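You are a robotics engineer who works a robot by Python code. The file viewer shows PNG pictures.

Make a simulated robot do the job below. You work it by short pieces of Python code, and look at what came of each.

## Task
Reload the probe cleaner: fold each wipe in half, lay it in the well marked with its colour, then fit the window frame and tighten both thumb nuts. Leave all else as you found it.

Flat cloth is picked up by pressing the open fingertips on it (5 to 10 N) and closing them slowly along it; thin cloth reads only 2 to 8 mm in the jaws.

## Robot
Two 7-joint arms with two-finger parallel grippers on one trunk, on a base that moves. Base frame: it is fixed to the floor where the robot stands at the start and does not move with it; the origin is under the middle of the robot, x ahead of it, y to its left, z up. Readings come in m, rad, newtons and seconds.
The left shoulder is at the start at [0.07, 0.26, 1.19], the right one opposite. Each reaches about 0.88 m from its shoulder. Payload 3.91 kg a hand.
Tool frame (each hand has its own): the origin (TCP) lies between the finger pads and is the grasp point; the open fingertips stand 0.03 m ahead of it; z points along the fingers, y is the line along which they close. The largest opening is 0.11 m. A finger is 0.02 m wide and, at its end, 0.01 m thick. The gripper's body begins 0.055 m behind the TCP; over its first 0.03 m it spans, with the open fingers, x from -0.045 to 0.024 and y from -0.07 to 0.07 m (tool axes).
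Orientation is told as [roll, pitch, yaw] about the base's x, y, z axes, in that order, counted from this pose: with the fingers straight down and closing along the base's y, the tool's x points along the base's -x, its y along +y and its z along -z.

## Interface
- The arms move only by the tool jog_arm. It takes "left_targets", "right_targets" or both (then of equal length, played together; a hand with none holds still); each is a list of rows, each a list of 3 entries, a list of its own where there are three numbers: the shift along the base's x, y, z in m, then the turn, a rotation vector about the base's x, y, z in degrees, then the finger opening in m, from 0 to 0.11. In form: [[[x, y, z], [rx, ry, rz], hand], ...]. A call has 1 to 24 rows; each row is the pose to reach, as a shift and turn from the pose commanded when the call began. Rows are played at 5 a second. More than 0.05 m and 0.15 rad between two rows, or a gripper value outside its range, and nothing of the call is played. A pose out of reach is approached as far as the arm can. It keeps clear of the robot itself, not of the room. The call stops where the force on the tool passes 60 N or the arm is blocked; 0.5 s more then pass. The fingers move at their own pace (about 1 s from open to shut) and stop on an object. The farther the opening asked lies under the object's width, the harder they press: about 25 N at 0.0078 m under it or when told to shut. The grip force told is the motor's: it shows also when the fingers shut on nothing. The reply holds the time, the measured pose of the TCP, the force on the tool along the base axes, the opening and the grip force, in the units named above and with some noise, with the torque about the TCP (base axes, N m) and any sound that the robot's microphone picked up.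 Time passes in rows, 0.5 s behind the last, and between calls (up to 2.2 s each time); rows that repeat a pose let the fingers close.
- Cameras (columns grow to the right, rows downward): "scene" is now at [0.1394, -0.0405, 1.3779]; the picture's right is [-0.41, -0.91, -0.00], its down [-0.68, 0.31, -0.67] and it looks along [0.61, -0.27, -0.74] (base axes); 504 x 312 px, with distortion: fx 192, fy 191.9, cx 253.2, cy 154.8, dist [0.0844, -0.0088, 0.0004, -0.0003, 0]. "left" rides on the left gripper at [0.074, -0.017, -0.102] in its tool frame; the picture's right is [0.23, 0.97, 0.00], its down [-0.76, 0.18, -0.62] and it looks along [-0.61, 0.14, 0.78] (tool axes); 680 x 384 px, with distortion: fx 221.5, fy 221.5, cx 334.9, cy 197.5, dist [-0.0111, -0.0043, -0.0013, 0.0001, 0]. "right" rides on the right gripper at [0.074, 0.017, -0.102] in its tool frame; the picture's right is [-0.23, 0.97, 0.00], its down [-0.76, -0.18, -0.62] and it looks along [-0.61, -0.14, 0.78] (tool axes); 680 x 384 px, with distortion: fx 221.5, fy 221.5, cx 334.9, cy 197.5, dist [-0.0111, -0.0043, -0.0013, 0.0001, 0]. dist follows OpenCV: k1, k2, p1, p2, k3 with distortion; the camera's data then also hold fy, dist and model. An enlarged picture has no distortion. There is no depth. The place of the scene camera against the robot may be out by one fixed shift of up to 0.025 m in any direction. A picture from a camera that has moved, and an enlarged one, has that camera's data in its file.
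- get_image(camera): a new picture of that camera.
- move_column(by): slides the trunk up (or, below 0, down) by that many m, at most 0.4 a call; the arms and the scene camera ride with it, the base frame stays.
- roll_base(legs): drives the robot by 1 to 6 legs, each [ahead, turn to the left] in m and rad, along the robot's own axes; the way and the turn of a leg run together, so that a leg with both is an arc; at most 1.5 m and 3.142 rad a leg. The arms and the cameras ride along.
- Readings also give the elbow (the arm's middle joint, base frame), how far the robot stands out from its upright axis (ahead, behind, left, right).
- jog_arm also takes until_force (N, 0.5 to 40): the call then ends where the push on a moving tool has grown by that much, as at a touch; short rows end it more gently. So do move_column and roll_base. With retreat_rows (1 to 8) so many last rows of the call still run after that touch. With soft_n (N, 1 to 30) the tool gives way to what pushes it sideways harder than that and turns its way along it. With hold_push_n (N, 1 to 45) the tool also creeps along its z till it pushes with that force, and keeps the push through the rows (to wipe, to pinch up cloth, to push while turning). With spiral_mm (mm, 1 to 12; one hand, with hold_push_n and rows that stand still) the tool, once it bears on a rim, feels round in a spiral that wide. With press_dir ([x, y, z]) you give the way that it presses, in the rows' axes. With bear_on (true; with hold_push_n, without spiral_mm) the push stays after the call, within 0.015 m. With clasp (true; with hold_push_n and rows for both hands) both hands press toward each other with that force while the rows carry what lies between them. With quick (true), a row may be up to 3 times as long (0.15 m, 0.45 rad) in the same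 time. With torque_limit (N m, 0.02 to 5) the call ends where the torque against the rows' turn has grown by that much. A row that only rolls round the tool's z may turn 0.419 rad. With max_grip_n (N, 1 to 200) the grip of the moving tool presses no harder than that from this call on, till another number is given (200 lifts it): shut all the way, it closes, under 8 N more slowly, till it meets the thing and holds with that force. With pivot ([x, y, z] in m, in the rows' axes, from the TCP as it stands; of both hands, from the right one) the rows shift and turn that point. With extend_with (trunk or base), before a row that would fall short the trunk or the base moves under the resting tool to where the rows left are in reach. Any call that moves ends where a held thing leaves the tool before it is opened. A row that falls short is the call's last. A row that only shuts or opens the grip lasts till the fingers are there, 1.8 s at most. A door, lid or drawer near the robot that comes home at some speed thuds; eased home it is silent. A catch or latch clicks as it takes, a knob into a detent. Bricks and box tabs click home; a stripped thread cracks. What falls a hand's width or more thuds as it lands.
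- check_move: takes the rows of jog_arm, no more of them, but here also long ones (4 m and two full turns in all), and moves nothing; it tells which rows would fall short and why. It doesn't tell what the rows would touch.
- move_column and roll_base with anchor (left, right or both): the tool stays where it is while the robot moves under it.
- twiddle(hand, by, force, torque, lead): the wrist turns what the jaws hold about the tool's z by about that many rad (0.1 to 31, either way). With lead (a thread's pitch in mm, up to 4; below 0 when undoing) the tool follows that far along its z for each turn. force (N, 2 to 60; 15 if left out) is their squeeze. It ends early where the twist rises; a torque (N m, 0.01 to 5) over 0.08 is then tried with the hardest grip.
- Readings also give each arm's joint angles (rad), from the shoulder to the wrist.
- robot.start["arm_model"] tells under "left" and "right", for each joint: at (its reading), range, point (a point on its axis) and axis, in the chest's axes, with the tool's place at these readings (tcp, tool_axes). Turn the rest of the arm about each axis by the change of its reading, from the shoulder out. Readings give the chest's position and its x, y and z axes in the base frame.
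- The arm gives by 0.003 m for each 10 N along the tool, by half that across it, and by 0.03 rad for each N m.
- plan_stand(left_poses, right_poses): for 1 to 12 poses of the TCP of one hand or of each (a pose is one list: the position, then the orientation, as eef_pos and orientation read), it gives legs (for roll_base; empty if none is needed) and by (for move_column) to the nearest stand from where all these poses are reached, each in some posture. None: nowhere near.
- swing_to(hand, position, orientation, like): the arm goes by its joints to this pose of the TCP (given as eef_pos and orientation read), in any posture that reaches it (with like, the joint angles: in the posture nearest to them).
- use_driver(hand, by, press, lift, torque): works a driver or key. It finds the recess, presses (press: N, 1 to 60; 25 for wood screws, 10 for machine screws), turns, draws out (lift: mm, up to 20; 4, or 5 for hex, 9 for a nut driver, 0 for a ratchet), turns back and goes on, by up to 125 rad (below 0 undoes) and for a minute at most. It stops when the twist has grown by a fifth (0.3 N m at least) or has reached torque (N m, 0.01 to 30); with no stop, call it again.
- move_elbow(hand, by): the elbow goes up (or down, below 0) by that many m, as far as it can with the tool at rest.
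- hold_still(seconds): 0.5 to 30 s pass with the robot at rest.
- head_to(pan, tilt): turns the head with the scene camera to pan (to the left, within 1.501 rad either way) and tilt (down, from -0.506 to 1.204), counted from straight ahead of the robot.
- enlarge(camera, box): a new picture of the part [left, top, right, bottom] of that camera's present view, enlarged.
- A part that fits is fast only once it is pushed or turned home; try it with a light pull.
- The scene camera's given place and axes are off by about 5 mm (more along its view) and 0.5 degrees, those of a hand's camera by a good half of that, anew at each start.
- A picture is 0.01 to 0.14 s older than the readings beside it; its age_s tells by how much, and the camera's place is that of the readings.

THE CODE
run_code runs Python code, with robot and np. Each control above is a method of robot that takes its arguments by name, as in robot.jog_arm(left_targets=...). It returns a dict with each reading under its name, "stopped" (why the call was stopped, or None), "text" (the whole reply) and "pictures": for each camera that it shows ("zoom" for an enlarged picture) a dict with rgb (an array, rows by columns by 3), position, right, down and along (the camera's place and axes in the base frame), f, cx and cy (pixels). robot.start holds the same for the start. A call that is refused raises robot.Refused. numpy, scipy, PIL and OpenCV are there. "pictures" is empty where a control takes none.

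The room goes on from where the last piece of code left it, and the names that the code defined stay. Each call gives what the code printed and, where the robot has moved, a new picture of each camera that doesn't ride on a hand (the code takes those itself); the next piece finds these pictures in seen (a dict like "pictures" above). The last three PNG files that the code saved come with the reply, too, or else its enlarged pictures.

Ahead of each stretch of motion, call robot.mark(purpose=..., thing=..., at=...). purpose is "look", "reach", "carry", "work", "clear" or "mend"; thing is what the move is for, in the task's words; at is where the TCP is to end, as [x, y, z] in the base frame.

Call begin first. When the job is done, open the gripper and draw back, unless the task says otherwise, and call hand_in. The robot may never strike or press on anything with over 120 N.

Request:
begin()

```text
The code runs in /workdir/runs/start0.
time_s: 0.0
left_eef_pos: [0.3145, 0.0393, 1.0541]
left_orientation: [-0.001, 0.0, 0.002]
left_force: [0.4, -0.2, 0.1]
left_moment: [0.04, 0.02, 0.0]
left_opening: 0.11
left_gripper_force: 0.1
left_joint angles: [2.014, 0.073, -1.492, 2.339, -1.326, 0.387, -2.381]
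left_elbow: [0.411, 0.2585, 1.3556]
right_eef_pos: [0.4426, -0.4538, 1.0744]
right_orientation: [0.0, -0.001, 0.0]
right_force: [0.0, 0.4, -0.6]
right_moment: [0.01, -0.03, -0.01]
right_opening: 0.1097
right_gripper_force: 0.1
right_joint angles: [-0.504, 2.283, 0.449, 1.962, -1.157, 0.49, 2.405]
right_elbow: [0.2177, -0.5378, 1.4027]
trunk travel left (down, up): [-0.7, 0.24]
robot x, y, heading: [0.0043, 0.0003, -0.003]
stands out: [0.496, 0.284, 0.33, 0.622]
chest position: [-0.0008, 0.0002, 1.1901]
chest axes: [[1.0, 0.0, -0.0001], [0.0, 1.0, 0.0002], [0.0001, -0.0002, 1.0]]
head pan, tilt: [-0.424, 0.84]
at 0 s; pictures: scene
```

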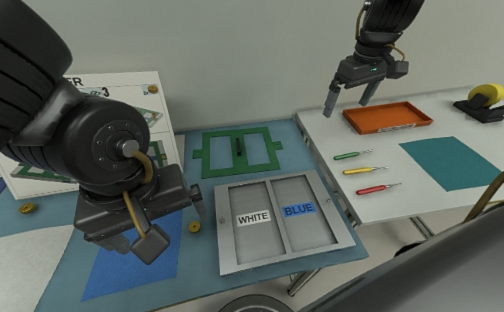

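```python
from PIL import Image
import json
print(robot.start.keys())
print(robot.start['text'] if 'text' in robot.start else '')
print(robot.start['arm_model'])
def save(p,name,scale=1):
    im=Image.fromarray(np.asarray(p['rgb']).astype(np.uint8))
    if scale!=1: im=im.resize((int(im.width*scale),int(im.height*scale)),Image.LANCZOS)
    im.save(name)
for c in ['scene','left','right']:
    r=robot.get_image(camera=c)
    p=r['pictures'][c]
    print(c,{k:v for k,v in p.items() if k!='rgb'})
    save(p,c+'.png',3 if c=='scene' else 2)
```

```text
dict_keys(['stopped', 'text', 'time_s', 'left_eef_pos', 'left_orientation', 'left_force', 'left_moment', 'left_opening', 'left_gripper_force', 'left_joint angles', 'left_elbow', 'right_eef_pos', 'right_orientation', 'right_force', 'right_moment', 'right_opening', 'right_gripper_force', 'right_joint angles', 'right_elbow', 'trunk travel left (down, up)', 'robot x, y, heading', 'stands out', 'chest position', 'chest axes', 'head pan, tilt', 'pictures', 'arm_model'])
time_s: 0.0
left_eef_pos: [0.3145, 0.0393, 1.0541]
left_orientation: [-0.001, 0.0, 0.002]
left_force: [0.4, -0.2, 0.1]
left_moment: [0.04, 0.02, 0.0]
left_opening: 0.11
left_gripper_force: 0.1
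left_joint angles: [2.014, 0.073, -1.492, 2.339, -1.326, 0.387, -2.381]
left_elbow: [0.411, 0.2585, 1.3556]
right_eef_pos: [0.4426, -0.4538, 1.0744]
right_orientation: [0.0, -0.001, 0.0]
right_force: [0.0, 0.4, -0.6]
right_moment: [0.01, -0.03, -0.01]
right_opening: 0.1097
right_gripper_force: 0.1
right_joint angles: [-0.504, 2.283, 0.449, 1.962, -1.157, 0.49, 2.405]
right_elbow: [0.2177, -0.5378, 1.4027]
trunk travel left (down, up): [-0.7, 0.24]
robot x, y, heading: [0.0043, 0.0003, -0.003]
stands out: [0.496, 0.284, 0.33, 0.622]
chest position: [-0.0008, 0.0002, 1.1901]
chest axes: [[1.0, 0.0, -0.0001], [0.0, 1.0, 0.0002], [0.0001, -0.0002, 1.0]]
head pan, tilt: [-0.424, 0.84]
{'left': {'at': [2.01324, 0.07418, -1.49278, 2.33944, -1.32697, 0.38711, -2.38011], 'range': [[-1.15192, 2.96706], [-0.40143, 2.56563], [-2.56563, 2.56563], [0.03491, 2.51327], [-1.46608, 1.46608], [-2.00713, 2.00713], [-3.00197, 3.00197]], 'point': [[0.0698, 0.188, 0.0], [0.0698, 0.2604, 0.0], [0.1721, 0.2688, 0.0485], [0.4119, 0.2576, 0.1648], [0.2928, 0.06, 0.1247], [0.3141, 0.0398, 0.0529], [0.3141, 0.0398, -0.0021]], 'axis': [[0.0, -1.0, 0.0002], [-0.4283, 0.0002, 0.9036], [-0.9011, -0.0742, -0.4271], [0.4322, -0.0779, -0.8984], [-0.671, 0.6378, -0.3781], [0.689, 0.7247, -0.0001], [-0.0004, 0.0004, 1.0]], 'slides': [False, False, False, False, False, False, False], 'tcp': [0.3142, 0.0397, -0.1371], 'tool_axes': [[-1.0, -0.0013, -0.0004], [-0.0013, 1.0, -0.0004], [0.0004, -0.0004, -1.0]]}, 'right': {'at': [-0.50492, 2.28237, 0.4482, 1.96123, -1.15646, 0.49079, 2.40489], 'range': [[-1.15192, 2.96706], [-0.40143, 2.56563], [-2.56563, 2.56563], [0.03491, 2.51327], [-1.46608, 1.46608], [-2.00713, 2.00713], [-3.00197, 3.00197]], 'point': [[0.0698, -0.1876, 0.0001], [0.0698, -0.2599, 0.0001], [0.1057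, -0.3459, 0.065], [0.2187, -0.5377, 0.2119], [0.4144, -0.4285, 0.1441], [0.4415, -0.4531, 0.0758], [0.4415, -0.4531, 0.0208]], 'axis': [[0.0, -1.0, 0.0002], [-0.8753, 0.0001, 0.4836], [0.3158, -0.7573, 0.5717], [-0.0492, 0.5887, 0.8069], [0.6526, -0.5926, 0.4721], [0.6723, 0.7403, -0.0001], [0.0006, -0.0007, -1.0]], 'slides': [False, False, False, False, False, False, False], 'tcp': [0.4416, -0.4532, -0.1142], 'tool_axes': [[-1.0, 0.0007, -0.0006], [0.0007, 1.0, -0.0007], [0.0006, -0.0007, -1.0]]}}
scene {'position': array([ 0.1394, -0.0405,  1.3779]), 'right': array([-4.112e-01, -9.115e-01, -1.000e-04]), 'down': array([-0.6781,  0.306 , -0.6682]), 'along': array([ 0.6092, -0.2747, -0.7439]), 'f': 192.0, 'cx': 253.2, 'cy': 154.8, 'fy': 191.9, 'dist': array([ 0.0844, -0.0088,  0.0004, -0.0003,  0.    ]), 'model': 'radial', 'age_s': 0.041}
left {'position': array([0.2407, 0.0238, 1.1535]), 'right': array([-2.277e-01,  9.737e-01, -3.000e-04]), 'down': array([0.7619, 0.1783, 0.6227]), 'along': array([ 0.6063,  0.1416, -0.7825]), 'f': 221.5, 'cx': 334.9, 'cy': 197.5, 'fy': 221.5, 'dist': array([-0.0111, -0.0043, -0.0013,  0.0001,  0.    ]), 'model': 'radial', 'age_s': 0.021}
right {'position': array([ 0.368 , -0.4355,  1.1761]), 'right': array([ 0.2269,  0.9739, -0.0011]), 'down': array([ 0.7621, -0.1768,  0.6228]), 'along': array([ 0.6064, -0.1421, -0.7823]), 'f': 221.5, 'cx': 334.9, 'cy': 197.5, 'fy': 221.5, 'dist': array([-0.0111, -0.0043, -0.0013,  0.0001,  0.    ]), 'model': 'radial', 'age_s': 0.031}
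at 0 s; pictures: scene.png, left.png, right.png
```

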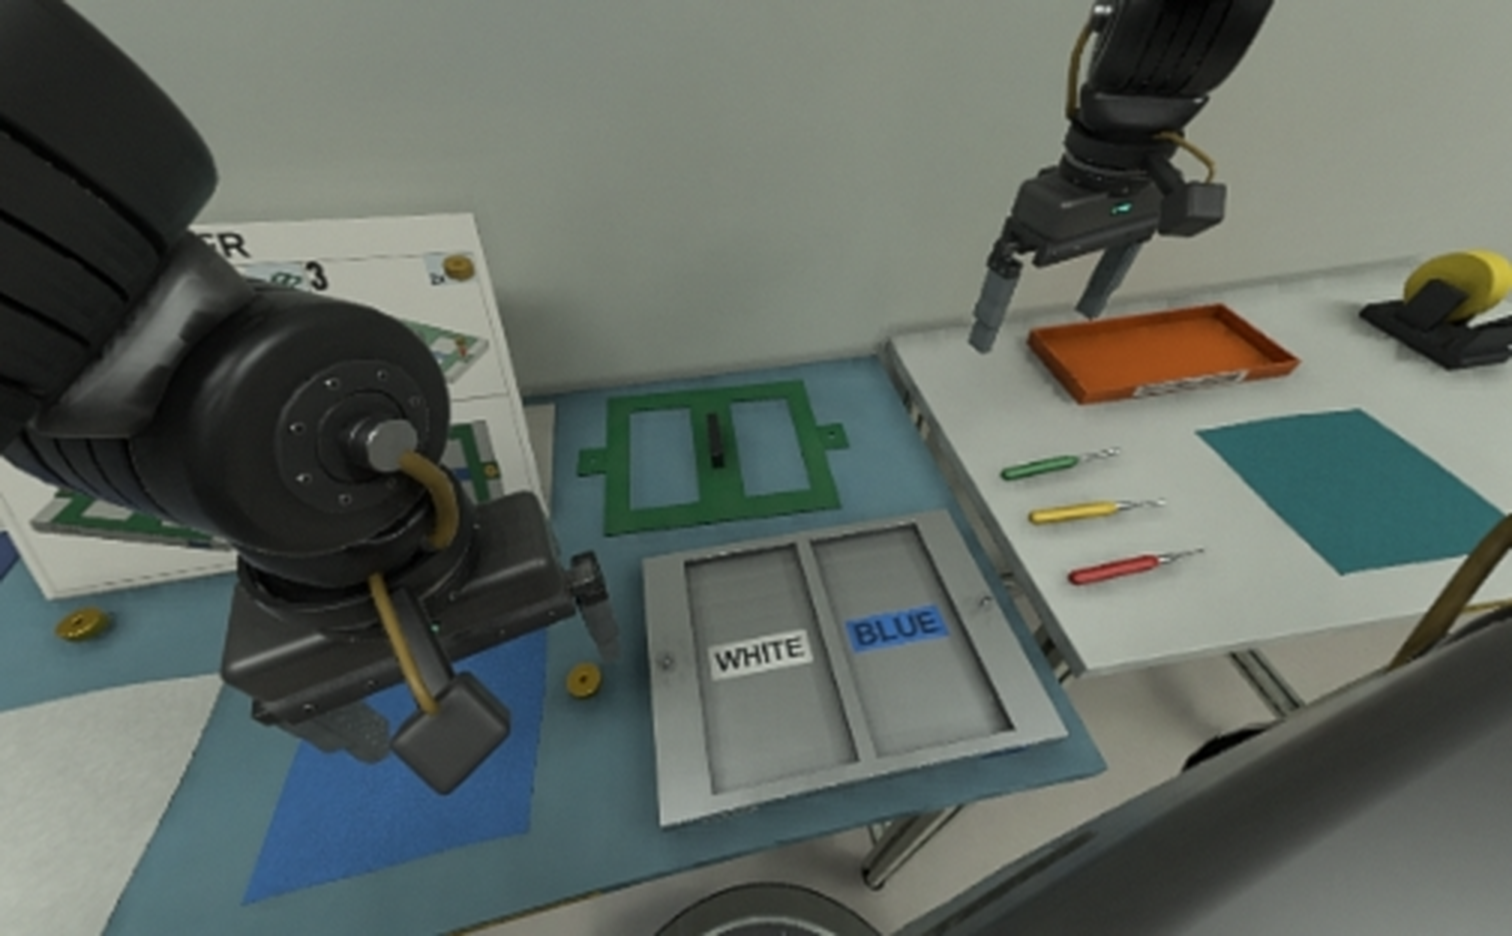

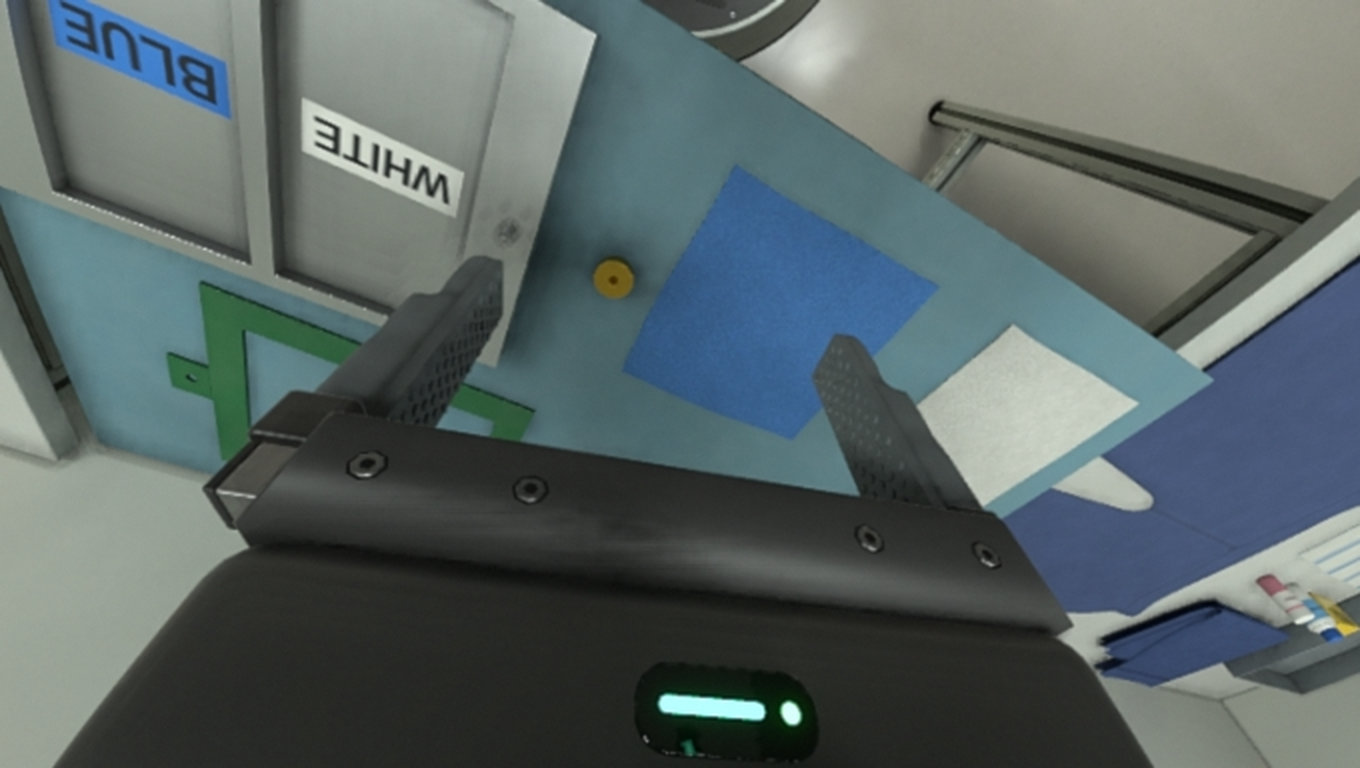

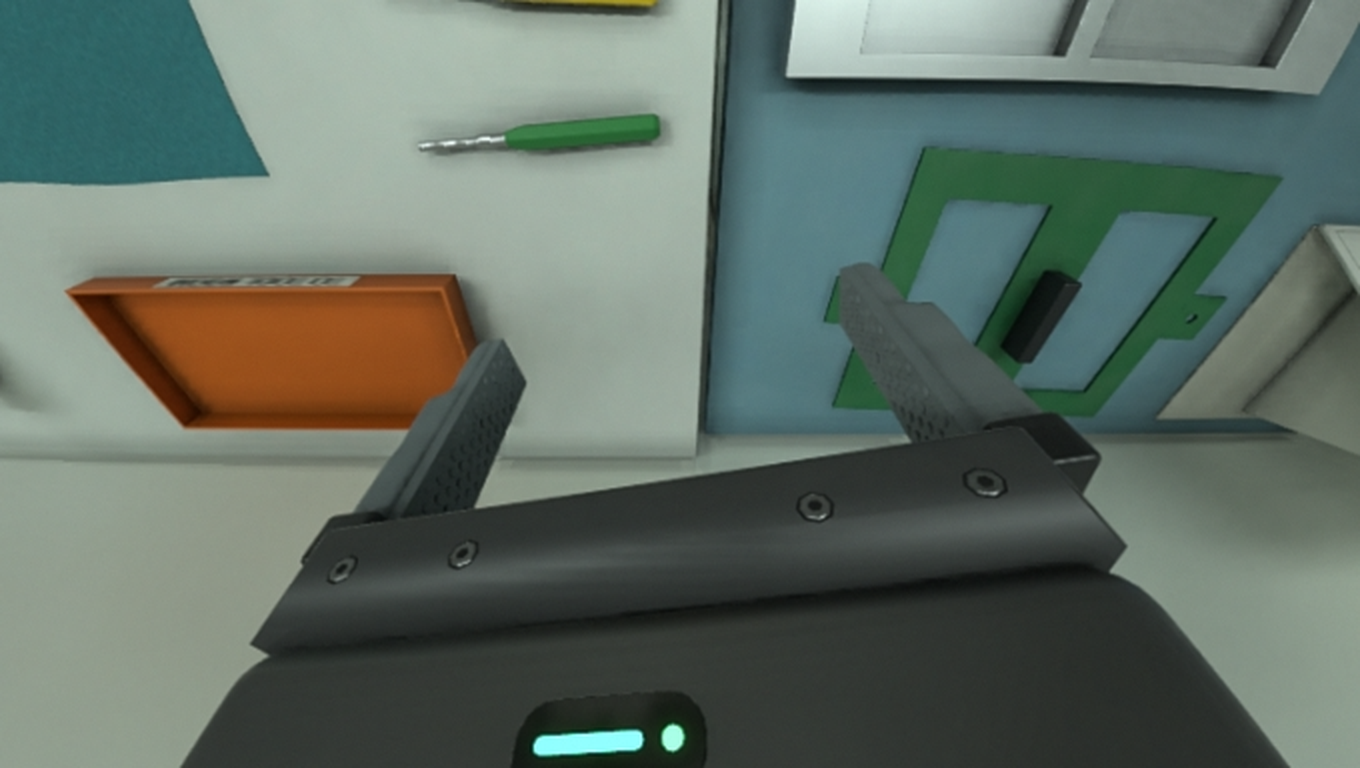

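```python
import cv2
def grab(c):
    return robot.get_image(camera=c)['pictures'][c]
def K(p):
    return np.array([[p['f'],0,p['cx']],[0,p.get('fy',p['f']),p['cy']],[0,0,1.]])
def Rm(p):
    return np.array([p['right'],p['down'],p['along']],float)
def ray(p,uv):
    uv=np.array(uv,float).reshape(-1,1,2)
    d=p.get('dist',None)
    n=cv2.undistortPointsIter(uv,K(p),np.array(d,float) if d is not None else np.zeros(5),None,None,(cv2.TERM_CRITERIA_COUNT|cv2.TERM_CRITERIA_EPS,100,1e-9)).reshape(-1,2)
    v=np.c_[n,np.ones(len(n))]@Rm(p)
    return v/np.linalg.norm(v,axis=1,keepdims=True)
def onz(p,uv,z):
    v=ray(p,uv); o=np.array(p['position'])
    t=(z-o[2])/v[:,2]
    return o+v*t[:,None]
def proj(p,X):
    X=np.array(X,float).reshape(-1,3)
    c=(X-np.array(p['position']))@Rm(p).T
    d=p.get('dist',None)
    uv,_=cv2.projectPoints(c.reshape(-1,1,3),np.zeros(3),np.zeros(3),K(p),np.array(d,float) if d is not None else np.zeros(5))
    return uv.reshape(-1,2)
def tri(obs):
    A=np.zeros((3,3));b=np.zeros(3)
    for p,uv in obs:
        v=ray(p,uv)[0];M=np.eye(3)-np.outer(v,v);A+=M;b+=M@np.array(p['position'])
    X=np.linalg.solve(A,b)
    res=[np.linalg.norm(np.cross(X-np.array(p['position']),ray(p,uv)[0])) for p,uv in obs]
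    return X,res
def zoom(c,box,name=None):
    p=robot.enlarge(camera=c,box=box)['pictures']['zoom']
    if name: save(p,name)
    return p
S0=grab('scene');L0=grab('left');R0=grab('right')
z1=zoom('scene',[0,60,190,210],'z1.png')
z2=zoom('scene',[180,110,370,285],'z2.png')
z3=zoom('right',[390,40,680,240],'z3.png')
print(z1['rgb'].shape,{k:v for k,v in z1.items() if k!='rgb'})
```

```text
(313, 504, 3) {'position': array([ 0.1394, -0.0405,  1.3779]), 'right': array([-4.112e-01, -9.115e-01, -1.000e-04]), 'down': array([-0.6781,  0.306 , -0.6682]), 'along': array([ 0.6092, -0.2747, -0.7439]), 'f': 409.1, 'cx': 516.8, 'cy': 196.7, 'age_s': 0.041}
at 0 s; pictures: z1.png, z2.png, z3.png
```

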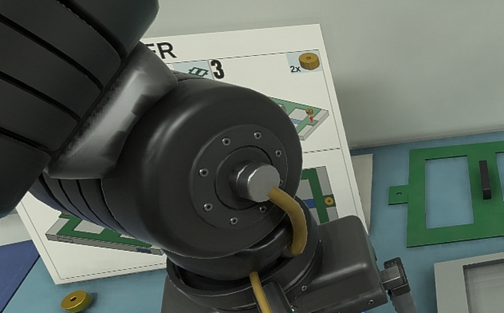

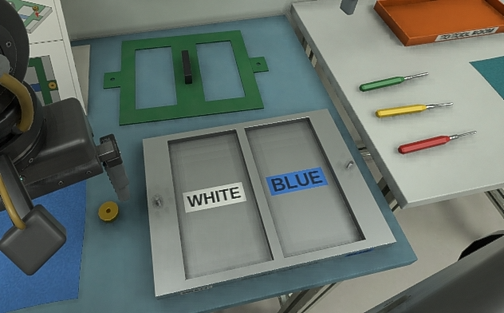

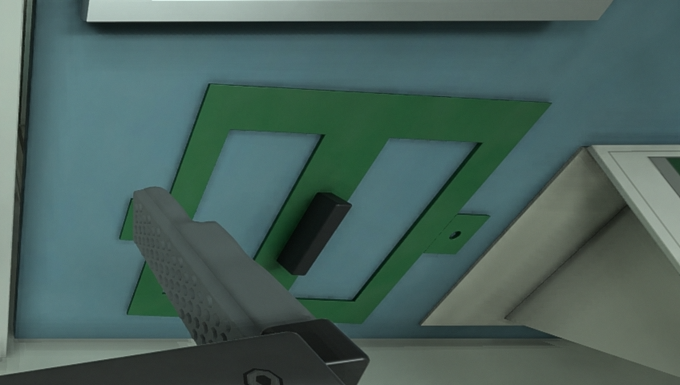

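```python
np.set_printoptions(precision=4,suppress=True,linewidth=160)
def s(u,v): return (S0,((u+.5)/3-.5,(v+.5)/3-.5))
def l(u,v): return (L0,((u+.5)/2-.5,(v+.5)/2-.5))
def r_(u,v): return (R0,((u+.5)/2-.5,(v+.5)/2-.5))
for n,o in dict(cl_nl=[s(661,826),l(596,36)],nut1=[s(584,680),l(613,280)],bl_nr=[s(528,831),l(737,166)],bl_nl=[s(244,905),l(938,287)],studL=[s(667,661),l(507,231)],
 fr_nr=[s(840,508),l(201,283),r_(924,147)],fr_nr2=[l(201,283),r_(924,147)],fr_nl=[s(604,535),l(535,410),r_(1282,178)],fr_nl2=[l(535,410),r_(1282,178)],cl_fr=[s(947,509),r_(787,76)],cl_fl=[s(643,558),l(496,365),r_(1320,93)],cl_fl2=[l(496,365),r_(1320,93)]).items():
    X,res=tri(o);print(n,X,np.array(res))
```

```text
cl_nl [ 0.2473 -0.0117  0.9027] [0.0035 0.0035]
nut1 [0.3655 0.0142 0.9008] [0.0073 0.0073]
bl_nr [0.2756 0.0617 0.9362] [0.0006 0.0006]
bl_nl [0.342  0.2611 0.8393] [0.0076 0.0076]
studL [ 0.3532 -0.0514  0.8956] [0.0085 0.0085]
fr_nr [ 0.459  -0.2868  0.8533] [0.0108 0.0076 0.0034]
fr_nr2 [ 0.4551 -0.2861  0.8484] [0.0017 0.0017]
fr_nl [ 0.5303 -0.036   0.8534] [0.0124 0.0099 0.0027]
fr_nl2 [ 0.5254 -0.0358  0.8494] [0.0037 0.0037]
cl_fr [ 0.3981 -0.3768  0.889 ] [0.004 0.004]
cl_fl [ 0.4699 -0.0641  0.8752] [0.0122 0.0095 0.0027]
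cl_fl2 [ 0.4652 -0.0631  0.8709] [0.0033 0.0033]
at 0 s; pictures: none, as the robot has not moved
```

```python
def ortho(p,z,xr,yr,res=0.001,name=None,grid=0.05):
    xs=np.arange(xr[1],xr[0],-res); ys=np.arange(yr[1],yr[0],-res)
    X,Y=np.meshgrid(xs,ys,indexing='ij')
    P=np.c_[X.ravel(),Y.ravel(),np.full(X.size,z)]
    c=(P-np.array(p['position']))@Rm(p).T
    x=c[:,0]/np.maximum(c[:,2],1e-6);y=c[:,1]/np.maximum(c[:,2],1e-6)
    d=p.get('dist',None)
    d=np.zeros(5) if d is None else d
    r2=x*x+y*y;k=1+d[0]*r2+d[1]*r2*r2
    xd=x*k+2*d[2]*x*y+d[3]*(r2+2*x*x);yd=y*k+d[2]*(r2+2*y*y)+2*d[3]*x*y
    u=xd*p['f']+p['cx'];v=yd*p.get('fy',p['f'])+p['cy']
    bad=(c[:,2]<0.01)|(r2>5)
    u[bad]=-10;v[bad]=-10
    im=cv2.remap(np.asarray(p['rgb']).astype(np.uint8),u.reshape(X.shape).astype(np.float32),v.reshape(X.shape).astype(np.float32),cv2.INTER_CUBIC)
    raw=im.copy()
    if grid:
        for gx in np.arange(np.ceil(xr[0]/grid)*grid,xr[1],grid):
            i=int(round((xr[1]-gx)/res))
            ov=im.copy();cv2.line(ov,(0,i),(im.shape[1],i),(255,255,0),1);im=cv2.addWeighted(ov,.3,im,.7,0)
            cv2.putText(im,'%.2f'%gx,(2,i-2),0,0.4,(255,60,60),1)
        for gy in np.arange(np.ceil(yr[0]/grid)*grid,yr[1],grid):
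            j=int(round((yr[1]-gy)/res))
            ov=im.copy();cv2.line(ov,(j,0),(j,im.shape[0]),(255,255,0),1);im=cv2.addWeighted(ov,.3,im,.7,0)
            cv2.putText(im,'%.2f'%gy,(j+2,12),0,0.4,(255,60,60),1)
    if name: Image.fromarray(im).save(name)
    return raw
ortho(L0,0.847,(0.15,0.75),(-0.45,0.7),0.001,'o1.png')
ortho(S0,0.847,(0.15,0.75),(-0.45,0.7),0.001,'o2.png')
ortho(R0,0.847,(0.15,0.75),(-0.45,0.7),0.001,'o3.png');
```

```text
at 0 s; pictures: o1.png, o2.png, o3.png
```

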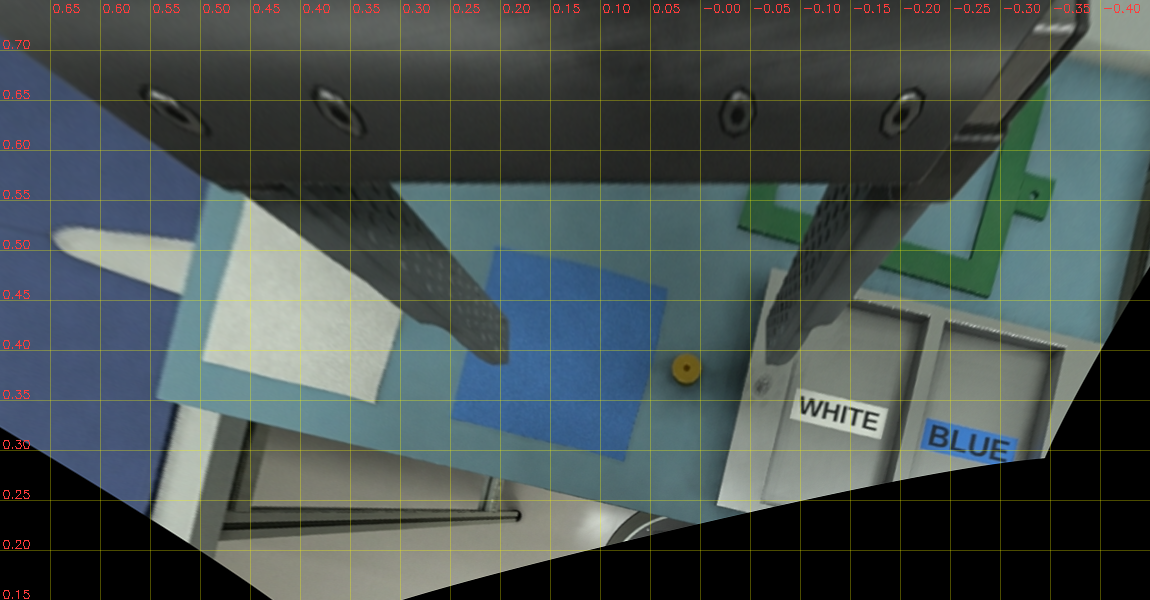

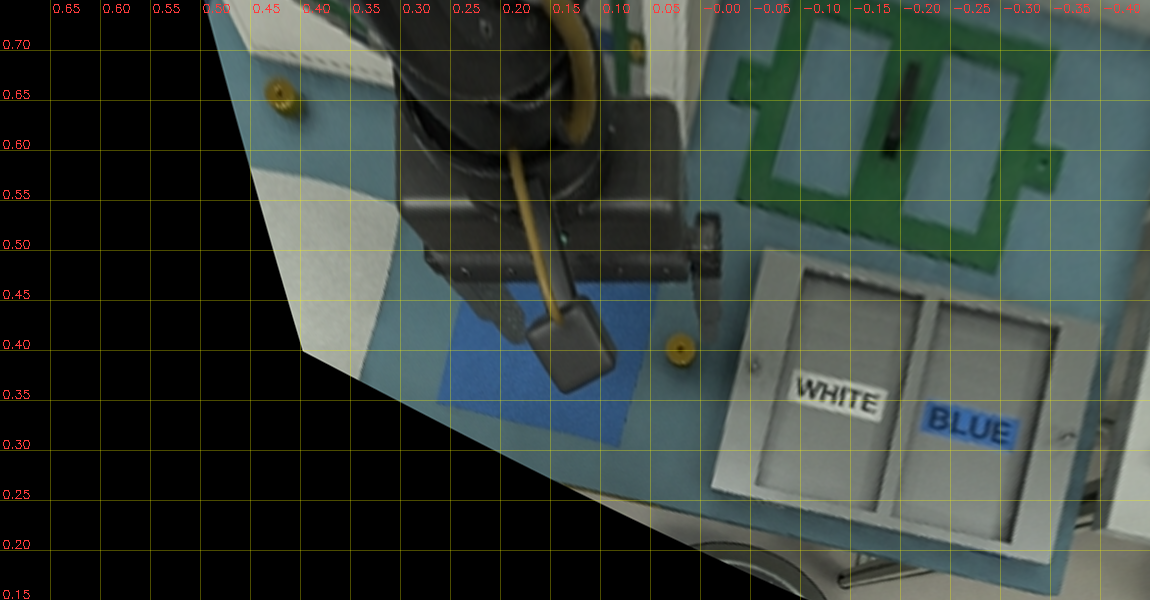

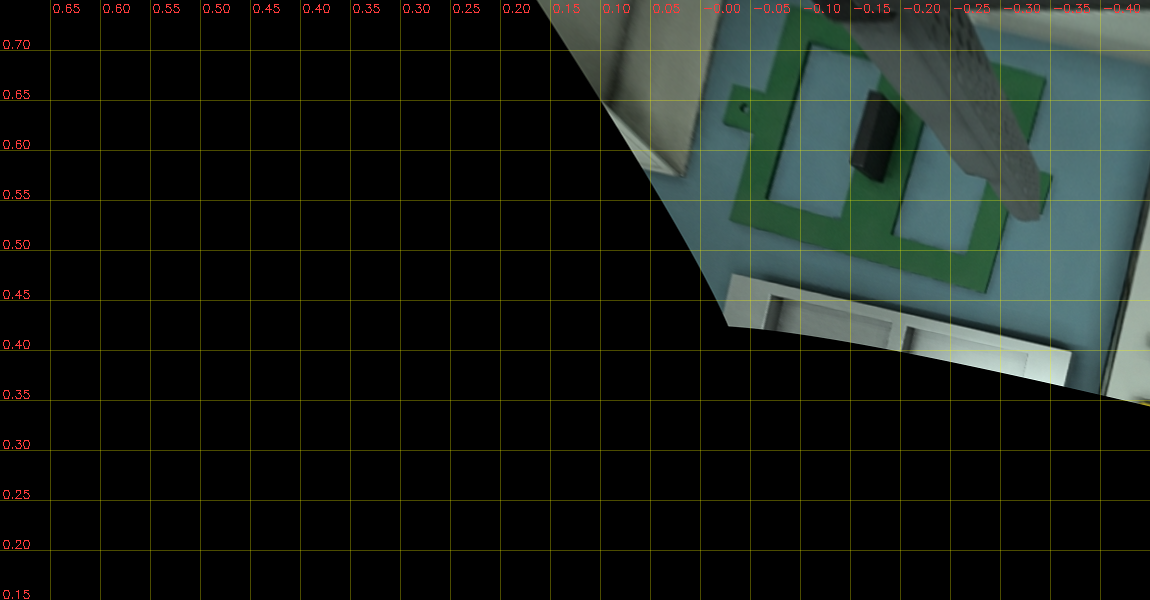

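```python
from scipy.spatial.transform import Rotation as Rot, Slerp
from scipy.interpolate import CubicSpline, PchipInterpolator
RZ=np.diag([-1.,1,-1])
def ori(yaw=0,pitch=0,roll=0):
    return Rot.from_euler('xyz',[roll,pitch,yaw],degrees=True)
ST={'last':robot.start}
CMD={}
def sync(r,h):
    CMD[h]=dict(p=np.array(r[h+'_eef_pos'],float),R=Rot.from_euler('xyz',r[h+'_orientation']),o=CMD.get(h,{}).get('o',0.11))
for h in ['left','right']: sync(robot.start,h)
def rep(r,hs=('left',)):
    print('t',r.get('time_s'),'stopped:',r.get('stopped'))
    for h in hs:
        print(h,'p',r[h+'_eef_pos'],'rpy',np.degrees(r[h+'_orientation']).round(1),'F',r[h+'_force'],'M',r[h+'_moment'],'open',r[h+'_opening'],'grip',r[h+'_gripper_force'],'q',r[h+'_joint angles'])
    known=('time_s','left_','right_','trunk','robot x','stands','chest','head pan')
    ex=[x for x in r['text'].split('\n') if not x.startswith(known)]
    if ex: print(' | '.join(ex))
def rows_of(h,poses):
    c=CMD[h]
    return [[list(map(float,np.array(p)-c['p'])),list(map(float,np.degrees((R*c['R'].inv()).as_rotvec()))),float(o)] for p,R,o in poses]
def path(h,wps,step=0.035,astep=0.11,n=None,ease=True):
    # smooth path via waypoints (p,R,o) from the commanded pose
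    c=CMD[h]
    P=[c['p']]+[np.array(w[0],float) for w in wps]
    Rs=[c['R']];O=[c['o']]
    for w in wps:
        Rs.append(w[1] if w[1] is not None else Rs[-1]);O.append(w[2] if w[2] is not None else O[-1])
    d=[max(np.linalg.norm(P[i+1]-P[i])/step,(Rs[i+1]*Rs[i].inv()).magnitude()/astep,1e-3) for i in range(len(wps))]
    t=np.r_[0,np.cumsum(d)]
    if n is None: n=max(1,int(np.ceil(t[-1]*(1.25 if ease else 1))))
    u=np.arange(1,n+1)/n
    if ease: u=0.6*u+0.4*(3*u**2-2*u**3)
    u=np.clip(u*t[-1],0,t[-1])
    f=PchipInterpolator(t,np.array(P));sl=Slerp(t,Rot.concatenate(Rs))
    return [(f(x),sl(x),float(np.interp(x,t,O))) for x in u]
def play(left=None,right=None,quiet=False,**kw):
    a={}
    if left is not None:a['left_targets']=rows_of('left',left)
    if right is not None:a['right_targets']=rows_of('right',right)
    r=robot.jog_arm(**a,**kw);ST['last']=r
    for h,ps in (('left',left),('right',right)):
        if ps is None: continue
        CMD[h]['o']=ps[-1][2]
        if r['stopped'] or any(k in kw for k in('hold_push_n','soft_n','pivot')): sync(r,h)
        else: CMD[h].update(p=np.array(ps[-1][0],float),R=ps[-1][1])
    if not quiet: rep(r,[h for h,ps in (('left',left),('right',right)) if ps is not None])
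    return r
def check(left=None,right=None):
    a={}
    if left is not None:a['left_targets']=rows_of('left',left)
    if right is not None:a['right_targets']=rows_of('right',right)
    r=robot.check_move(**a);print(r['text']);return r
ps=path('left',[([0.455,0.45,1.0],ori(-13.5),0.05)])
print(len(ps));check(left=ps)
```

```text
16
left hand would fall short: row 8, 9, 10, 11, 12, 13, 14, 15, 16 (row 8: joint 5, 7 at its end (1 is at the shoulder); short by 0.023 m and 0.017 rad; another posture of the arm reaches the last pose; with extend_with the robot looks for a place from which the rows are in reach)
at 0 s; pictures: scene
```

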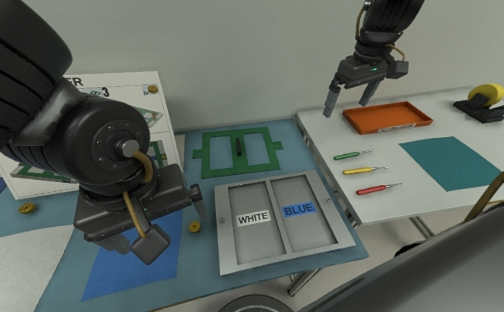

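```python
from scipy.optimize import least_squares
AM=robot.start['arm_model']
def rodr(a,t):
    Kx=np.array([[0,-a[2],a[1]],[a[2],0,-a[0]],[-a[1],a[0],0]])
    return np.eye(3)+np.sin(t)*Kx+(1-np.cos(t))*Kx@Kx
MOD={h:dict(at=np.array(AM[h]['at']),rg=np.array(AM[h]['range']),pt=np.array(AM[h]['point']),ax=np.array(AM[h]['axis'])/np.linalg.norm(AM[h]['axis'],axis=1,keepdims=True),tcp=np.array(AM[h]['tcp']),T=np.array(AM[h]['tool_axes']).T) for h in AM}
CH=np.array([-0.0008,0.0002,1.1901])
def fk(h,q,ch=None,full=False):
    m=MOD[h];R=np.eye(3);t=np.zeros(3);pts=[];axs=[]
    ch=CH if ch is None else ch
    for i in range(7):
        pts.append(R@m['pt'][i]+t+ch);axs.append(R@m['ax'][i])
        Ri=rodr(m['ax'][i],q[i]-m['at'][i]);ti=m['pt'][i]-Ri@m['pt'][i]
        t=R@ti+t;R=R@Ri
    p=R@m['tcp']+t+ch;Rt=R@m['T']
    return (p,Rt,np.array(pts),np.array(axs)) if full else (p,Rt)
def ik(h,p,Rr,q0,ch=None,wm=0.0,it=60):
    m=MOD[h];Rt=Rr.as_matrix()@RZ;q=np.array(q0,float);lo,hi=m['rg'].T
    for k in range(it):
        a,b,pts,axs=fk(h,q,ch,True)
        e=np.r_[np.array(p)-a,0.3*cv2.Rodrigues(Rt@b.T)[0].ravel()]
        J=np.r_[np.cross(axs,a-pts).T,0.3*axs.T]
        Ji=J.T@np.linalg.inv(J@J.T+1e-4*np.eye(6))
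        dq=Ji@e
        if wm and k<it-8:
            g=0.02*(1/(q-lo+0.02)**2-1/(hi-q+0.02)**2);g=np.clip(g,-.3,.3)
            dq+=wm*(np.eye(7)-np.linalg.pinv(J)@J)@g
        n=np.abs(dq).max()
        if n>0.4:dq*=0.4/n
        q=np.clip(q+dq,lo,hi)
        if not wm and np.linalg.norm(e)<1e-5:break
    return q,np.linalg.norm(e),np.minimum(q-lo,hi-q).min()
rng=np.random.default_rng(0)
def sols(h,p,Rr,ch=None,n=20):
    out=[]
    for _ in range(n):
        lo,hi=MOD[h]['rg'].T
        q,e,mg=ik(h,p,Rr,rng.uniform(lo,hi),ch,wm=1.0)
        if e<1e-3 and not any(np.abs(q-o[0]).max()<0.4 for o in out): out.append((q,mg))
    return sorted(out,key=lambda o:-o[1])
for dz in [0,0.1,0.2]:
  for nm,p in dict(whiteL=[0.47,0.46,0.877],blue=[0.40,0.14,0.877],wellW=[0.28,-0.11,0.89],wellB=[0.26,-0.24,0.89]).items():
    for q,mg in sols('left',p,ori(-13.5),CH+[0,0,dz],12)[:3]:
        print(dz,nm,q.round(2),round(mg,2),'elbow',fk('left',q,CH+[0,0,dz],True)[2][3].round(2))
```

```text
0 whiteL [ 1.83  1.03 -2.16  1.78 -1.19  0.05  2.06] 0.28 elbow [0.28 0.57 1.23]
0 whiteL [-1.03  2.3   0.4   1.83 -0.77  0.17  2.18] 0.13 elbow [0.31 0.53 1.3 ]
0.1 whiteL [ 1.47  1.01 -1.98  1.63 -1.08 -0.08  1.95] 0.38 elbow [0.29 0.57 1.25]
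0.1 whiteL [1.65 0.   2.29 1.66 0.84 0.01 2.84] 0.17 elbow [0.45 0.28 1.3 ]
0.1 blue [ 1.49  0.3  -2.06  2.   -1.13 -0.28  2.99] 0.01 elbow [0.44 0.35 1.25]
0.2 whiteL [ 1.14  0.92 -1.78  1.38 -0.97 -0.15  1.78] 0.49 elbow [0.3  0.54 1.28]
0.2 whiteL [ 0.28  0.11  0.53  1.47 -0.23 -1.77 -0.54] 0.24 elbow [0.2  0.32 1.04]
0.2 whiteL [ 1.4   0.02  2.31  1.41  0.82 -0.06  3.  ] 0.0 elbow [0.44 0.29 1.3 ]
0.2 blue [ 1.18  0.33 -1.93  1.73 -1.14 -0.44  2.7 ] 0.3 elbow [0.4  0.36 1.24]
0.2 blue [ 0.07  0.05 -0.48  1.8   0.27 -1.85 -0.02] 0.16 elbow [0.12 0.26 1.01]
0.2 wellW [ 0.16 -0.19 -1.15  1.59  0.27 -1.84  0.65] 0.17 elbow [0.14 0.16 1.03]
at 0 s; pictures: none, as the robot has not moved
```

```python
qL=np.array(robot.start['left_joint angles']);qR=np.array(robot.start['right_joint angles'])
def ikfree(h,p,Rr,q0,ch):
    m=MOD[h];old=m['rg'].copy();m['rg'][6]=[-30,30]
    q,e,mg=ik(h,p,Rr,q0,ch,wm=1.0,it=80);m['rg']=old
    q[6]=(q[6]+np.pi)%(2*np.pi)-np.pi
    return q,e,mg
for dz in [0,0.1,0.2]:
  print('dz',dz)
  for nm,p in dict(whiteL=[0.47,0.46,0.877],whiteR=[0.43,0.32,0.877],whiteNear=[0.37,0.36,0.877],whiteHi=[0.37,0.36,1.1],blueL=[0.41,0.21,0.877],blueR=[0.38,0.07,0.877],blueNear=[0.31,0.11,0.877],blueHi=[0.31,0.11,1.1],wellWn=[0.27,-0.10,0.89],wellWf=[0.42,-0.14,1.1],wellBn=[0.24,-0.23,0.89],wellBf=[0.39,-0.26,1.1],nut2=[0.635,0.41,0.877],studL=[0.365,-0.055,0.9]).items():
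    q,e,mg=ikfree('left',p,ori(-13.5),qL,CH+[0,0,dz])
    print(' L',nm,q.round(2),round(e,3),round(mg,2))
  for nm,p in dict(blueR=[0.38,0.07,0.877],blueNear=[0.31,0.11,0.877],wellWn=[0.27,-0.10,0.89],wellBn=[0.24,-0.23,0.89],frame=[0.6,-0.19,0.89],ctr=[0.33,-0.2,0.91],nut1=[0.38,0.015,0.877],studR=[0.3,-0.35,0.9]).items():
    q,e,mg=ikfree('right',p,ori(-13.5),qR,CH+[0,0,dz])
    print(' R',nm,q.round(2),round(e,3),round(mg,2))
```

```text
dz 0
 L whiteL [ 1.84  1.03 -2.17  1.78 -1.18  0.06  2.06] 0.0 0.28
 L whiteR [ 1.82  0.8  -2.16  2.13 -1.14 -0.06  2.6 ] 0.0 0.33
 L whiteNear [ 1.85  0.98 -2.19  2.31 -1.18 -0.14  2.59] 0.0 0.2
 L whiteHi [ 2.56  0.94 -2.2   2.34 -1.35  0.53  2.62] 0.0 0.11
 L blueL [ 1.81  0.49 -2.13  2.21 -1.09 -0.09  2.97] 0.0 0.3
 L blueR [ 1.8   0.07 -2.07  2.14 -1.04 -0.05 -2.96] 0.0 0.38
 L blueNear [ 1.81  0.07 -2.11  2.43 -1.03 -0.21 -2.72] 0.0 0.09
 L blueHi [ 2.4   0.29 -1.78  2.46 -0.95  0.52 -2.7 ] 0.0 0.06
 L wellWn [ 1.82 -0.4  -1.89  1.96 -1.1   0.05 -2.57] 0.019 0.0
 L wellWf [ 2.33 -0.37 -1.95  1.44 -0.96  0.78 -3.03] 0.0 0.03
 L wellBn [ 1.74 -0.4  -1.79  1.56 -1.24  0.13 -2.67] 0.175 0.0
 L wellBf [ 2.42 -0.4  -2.06  1.13 -0.74  1.   -2.87] 0.161 0.0
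 L nut2 [ 1.7   0.54 -2.18  1.02 -1.15  0.37  1.85] 0.0 0.32
 L studL [ 1.84 -0.23 -1.96  1.89 -1.07  0.11 -2.85] 0.0 0.17
 R blueR [-1.15  2.57  1.19  2.2  -1.04 -0.12 -2.17] 0.372 0.0
 R blueNear [-1.15  2.57  1.24  2.4  -1.08 -0.25 -1.79] 0.442 0.0
 R wellWn [-1.15  2.57  1.11  2.51 -1.11 -0.28 -1.99] 0.279 0.0
 R wellBn [-1.15  2.57  0.79  2.51 -1.03 -0.46 -2.29] 0.219 0.0
 R frame [-1.15  2.57  0.87  1.52 -0.94  0.3   3.04] 0.173 0.0
 R ctr [-1.15  2.57  0.98  2.51 -1.05 -0.16 -2.49] 0.078 0.0
 R nut1 [-1.15  2.57  1.16  2.24 -1.04 -0.12 -2.25] 0.314 0.0
 R studR [-0.95  2.33  0.41  2.51 -0.83 -0.28 -3.07] 0.031 0.0
dz 0.1
 L whiteL [ 1.48  1.01 -1.99  1.63 -1.08 -0.08  1.95] 0.0 0.39
 L whiteR [ 1.5   0.79 -2.06  1.96 -1.08 -0.24  2.45] 0.0 0.39
 L whiteNear [ 1.46  0.97 -2.05  2.12 -1.1  -0.34  2.42] 0.0 0.37
 L whiteHi [ 2.29  0.97 -2.25  2.4  -1.25  0.22  2.67] 0.0 0.11
 L blueL [ 1.52  0.49 -2.11  2.03 -1.08 -0.28  2.82] 0.0 0.39
 L blueR [ 1.53  0.08 -2.11  1.96 -1.08 -0.24 -3.11] 0.0 0.39
 L blueNear [ 1.5   0.1  -2.18  2.23 -1.1  -0.42 -2.9 ] 0.0 0.28
 L blueHi [ 2.18  0.16 -1.95  2.51 -0.93  0.16 -2.66] 0.003 0.0
 L wellWn [ 1.48 -0.4  -2.02  1.79 -1.19 -0.17 -2.73] 0.021 0.0
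 L wellWf [ 2.09 -0.39 -1.96  1.48 -1.01  0.53 -3.02] 0.0 0.01
 L wellBn [ 1.3  -0.4  -1.89  1.35 -1.39 -0.17 -2.88] 0.185 0.0
 L wellBf [ 2.12 -0.4  -1.98  1.13 -1.    0.69 -3.01] 0.177 0.0
 L nut2 [ 1.46  0.48 -2.09  0.79 -1.08  0.31  1.75] 0.0 0.39
 L studL [ 1.56 -0.24 -2.03  1.74 -1.12 -0.09 -2.99] 0.0 0.16
 R blueR [-1.15  2.57  1.03  2.21 -0.95 -0.36 -2.17] 0.445 0.0
 R blueNear [-1.15  2.57  1.05  2.46 -1.08 -0.59 -1.66] 0.534 0.0
 R wellWn [-1.15  2.57  0.83  2.51 -1.02 -0.68 -2.01] 0.366 0.0
 R wellBn [-1.15  2.57  0.52  2.51 -0.8  -0.81 -2.49] 0.267 0.0
 R frame [-1.15  2.57  0.72  1.51 -0.71  0.19  3.09] 0.249 0.0
 R ctr [-1.15  2.57  0.71  2.42 -0.82 -0.45 -2.63] 0.164 0.0
 R nut1 [-1.15  2.57  0.98  2.22 -0.93 -0.36 -2.29] 0.389 0.0
 R studR [-1.15  2.45  0.27  2.4  -0.52 -0.5   3.05] 0.061 0.0
dz 0.2
 L whiteL [ 1.15  0.92 -1.8   1.38 -0.97 -0.15  1.78] 0.0 0.5
 L whiteR [ 1.18  0.75 -1.91  1.7  -1.   -0.35  2.23] 0.0 0.47
 L whiteNear [ 1.09  0.93 -1.85  1.86 -0.98 -0.46  2.17] 0.0 0.48
 L whiteHi [ 1.93  0.98 -2.21  2.34 -1.19 -0.08  2.61] 0.0 0.17
 L blueL [ 1.22  0.49 -2.    1.77 -1.03 -0.41  2.56] 0.0 0.44
 L blueR [ 1.24  0.11 -2.07  1.69 -1.08 -0.39  2.9 ] 0.0 0.39
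 L blueNear [ 1.2   0.18 -2.13  1.95 -1.1  -0.56  3.07] 0.0 0.37
 L blueHi [ 1.88  0.08 -2.09  2.46 -1.01 -0.15 -2.69] 0.0 0.05
 L wellWn [ 1.18 -0.4  -2.11  1.53 -1.18 -0.34 -2.99] 0.0 0.0
 L wellWf [ 1.82 -0.4  -2.    1.41 -1.08  0.3  -3.09] 0.011 0.0
 L wellBn [ 0.89 -0.4  -1.84  0.99 -1.41 -0.53  3.01] 0.179 0.0
 L wellBf [ 1.77 -0.4  -1.98  1.05 -1.16  0.4  -3.14] 0.197 0.0
 L nut2 [ 1.24  0.28 -2.42  0.39 -0.76  0.63  1.88] 0.0 0.14
 L studL [ 1.25 -0.21 -2.03  1.48 -1.15 -0.27  3.04] 0.0 0.19
 R blueR [-1.15  2.57  0.9   2.21 -0.88 -0.6  -2.18] 0.536 0.0
 R blueNear [-1.15  2.57  0.64  2.51  1.05 -2.01  2.49] 0.774 0.0
 R wellWn [-1.15  2.57  0.57  2.51 -0.79 -1.04 -2.11] 0.456 0.0
 R wellBn [-1.15  2.57  0.35  2.51 -0.43 -1.04 -2.81] 0.338 0.0
 R frame [-1.15  2.57  0.6   1.49 -0.53  0.09  3.11] 0.348 0.0
 R ctr [-1.15  2.57  0.55  2.31 -0.61 -0.63 -2.79] 0.277 0.0
 R nut1 [-1.15  2.57  0.84  2.2  -0.82 -0.58 -2.33] 0.482 0.0
 R studR [-1.15  2.57  0.13  2.24 -0.2  -0.6   2.95] 0.205 0.0
at 0 s; pictures: none, as the robot has not moved
```

```python
ps=path('left',[([0.39,0.25,1.04],ori(83),0.08),([0.46,0.45,1.0],ori(166.5),0.05)],n=24)
check(left=ps)
q=qL.copy()
for p,R,o in ps:
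    q,e,mg=ik('left',p,R,q,CH)
    print(p.round(3),q.round(2),round(e,4),round(mg,2))
```

```text
every row is in reach
[0.319 0.051 1.054] [ 2.01  0.11 -1.5   2.35 -1.33  0.39 -2.33] 0.0 0.14
[0.324 0.064 1.054] [ 2.01  0.15 -1.5   2.37 -1.33  0.39 -2.26] 0.0 0.13
[0.329 0.079 1.053] [ 2.01  0.2  -1.51  2.39 -1.34  0.39 -2.19] 0.0 0.12
[0.335 0.095 1.053] [ 2.01  0.25 -1.52  2.41 -1.35  0.39 -2.12] 0.0 0.11
[0.341 0.113 1.052] [ 2.01  0.3  -1.53  2.42 -1.35  0.39 -2.05] 0.0 0.09
[0.347 0.131 1.051] [ 2.    0.36 -1.55  2.43 -1.36  0.39 -1.98] 0.0 0.08
[0.354 0.15  1.049] [ 2.    0.42 -1.56  2.44 -1.38  0.39 -1.91] 0.0 0.08
[0.361 0.169 1.048] [ 2.    0.48 -1.58  2.44 -1.39  0.39 -1.84] 0.0 0.07
[0.368 0.189 1.046] [ 2.    0.54 -1.6   2.43 -1.41  0.38 -1.77] 0.0 0.06
[0.376 0.21  1.044] [ 2.    0.6  -1.62  2.42 -1.43  0.38 -1.71] 0.0 0.04
[0.383 0.23  1.042] [ 2.    0.66 -1.64  2.4  -1.45  0.37 -1.65] 0.0 0.02
[0.39  0.251 1.04 ] [ 2.    0.72 -1.67  2.38 -1.47  0.36 -1.59] 0.0 0.0
[0.397 0.271 1.038] [ 2.02  0.77 -1.71  2.35 -1.47  0.35 -1.54] 0.0 0.0
[0.405 0.291 1.035] [ 2.04  0.82 -1.76  2.32 -1.47  0.33 -1.48] 0.0 0.0
[0.412 0.311 1.032] [ 2.05  0.86 -1.81  2.28 -1.47  0.32 -1.43] 0.0 0.0
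[0.418 0.33  1.028] [ 2.07  0.9  -1.86  2.24 -1.47  0.3  -1.38] 0.0 0.0
[0.425 0.349 1.025] [ 2.08  0.93 -1.9   2.19 -1.47  0.29 -1.33] 0.0 0.0
[0.431 0.367 1.021] [ 2.09  0.96 -1.94  2.15 -1.47  0.28 -1.27] 0.0 0.0
[0.437 0.384 1.017] [ 2.1   0.98 -1.97  2.1  -1.47  0.27 -1.22] 0.0 0.0
[0.442 0.4   1.013] [ 2.1   1.   -2.    2.06 -1.47  0.26 -1.18] 0.0 0.0
[0.448 0.414 1.009] [ 2.1   1.02 -2.02  2.01 -1.47  0.25 -1.13] 0.0 0.0
[0.452 0.428 1.006] [ 2.1   1.03 -2.04  1.97 -1.47  0.24 -1.09] 0.0 0.0
[0.456 0.44  1.003] [ 2.09  1.04 -2.05  1.93 -1.47  0.23 -1.05] 0.0 0.0
[0.46 0.45 1.  ] [ 2.09  1.05 -2.06  1.89 -1.47  0.23 -1.02] 0.0 0.0
at 0 s; pictures: scene
```

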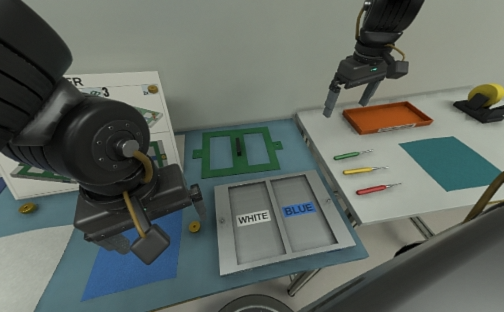

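```python
robot.mark(purpose='reach',thing='white wipe',at=[0.46,0.45,1.0])
r=play(left=ps)
robot.mark(purpose='look',thing='wipes and instruction sign',at=[0.46,0.45,1.0])
r=robot.head_to(pan=0.25,tilt=0.8);rep(r)
print(r['chest position'],r['left_elbow'])
S1=grab('scene');L1=grab('left')
save(S1,'scene.png',3);save(L1,'left.png',2)
```

```text
t 5.8 stopped: None
left p [0.4595, 0.4504, 0.999] rpy [ -0.1  -0.2 166.6] F [-0.2, 0.4, 0.3] M [-0.01, 0.03, 0.0] open 0.0502 grip 0.1 q [2.22, 1.014, -2.271, 1.908, -1.346, 0.267, -0.998]
left joints allow a turn about the tool's z of: [1.92, -4.014]
t 7.2 stopped: None
left p [0.4594, 0.4502, 0.9991] rpy [ -0.2  -0.2 166.6] F [-0.7, 0.0, -0.5] M [0.0, -0.03, 0.0] open 0.0502 grip 0.0 q [2.22, 1.014, -2.271, 1.908, -1.346, 0.267, -0.998]
[0.0002, 0.0012, 1.1894] [0.2585, 0.5693, 1.3046]
at 7 s; pictures: scene, scene.png, left.png
```

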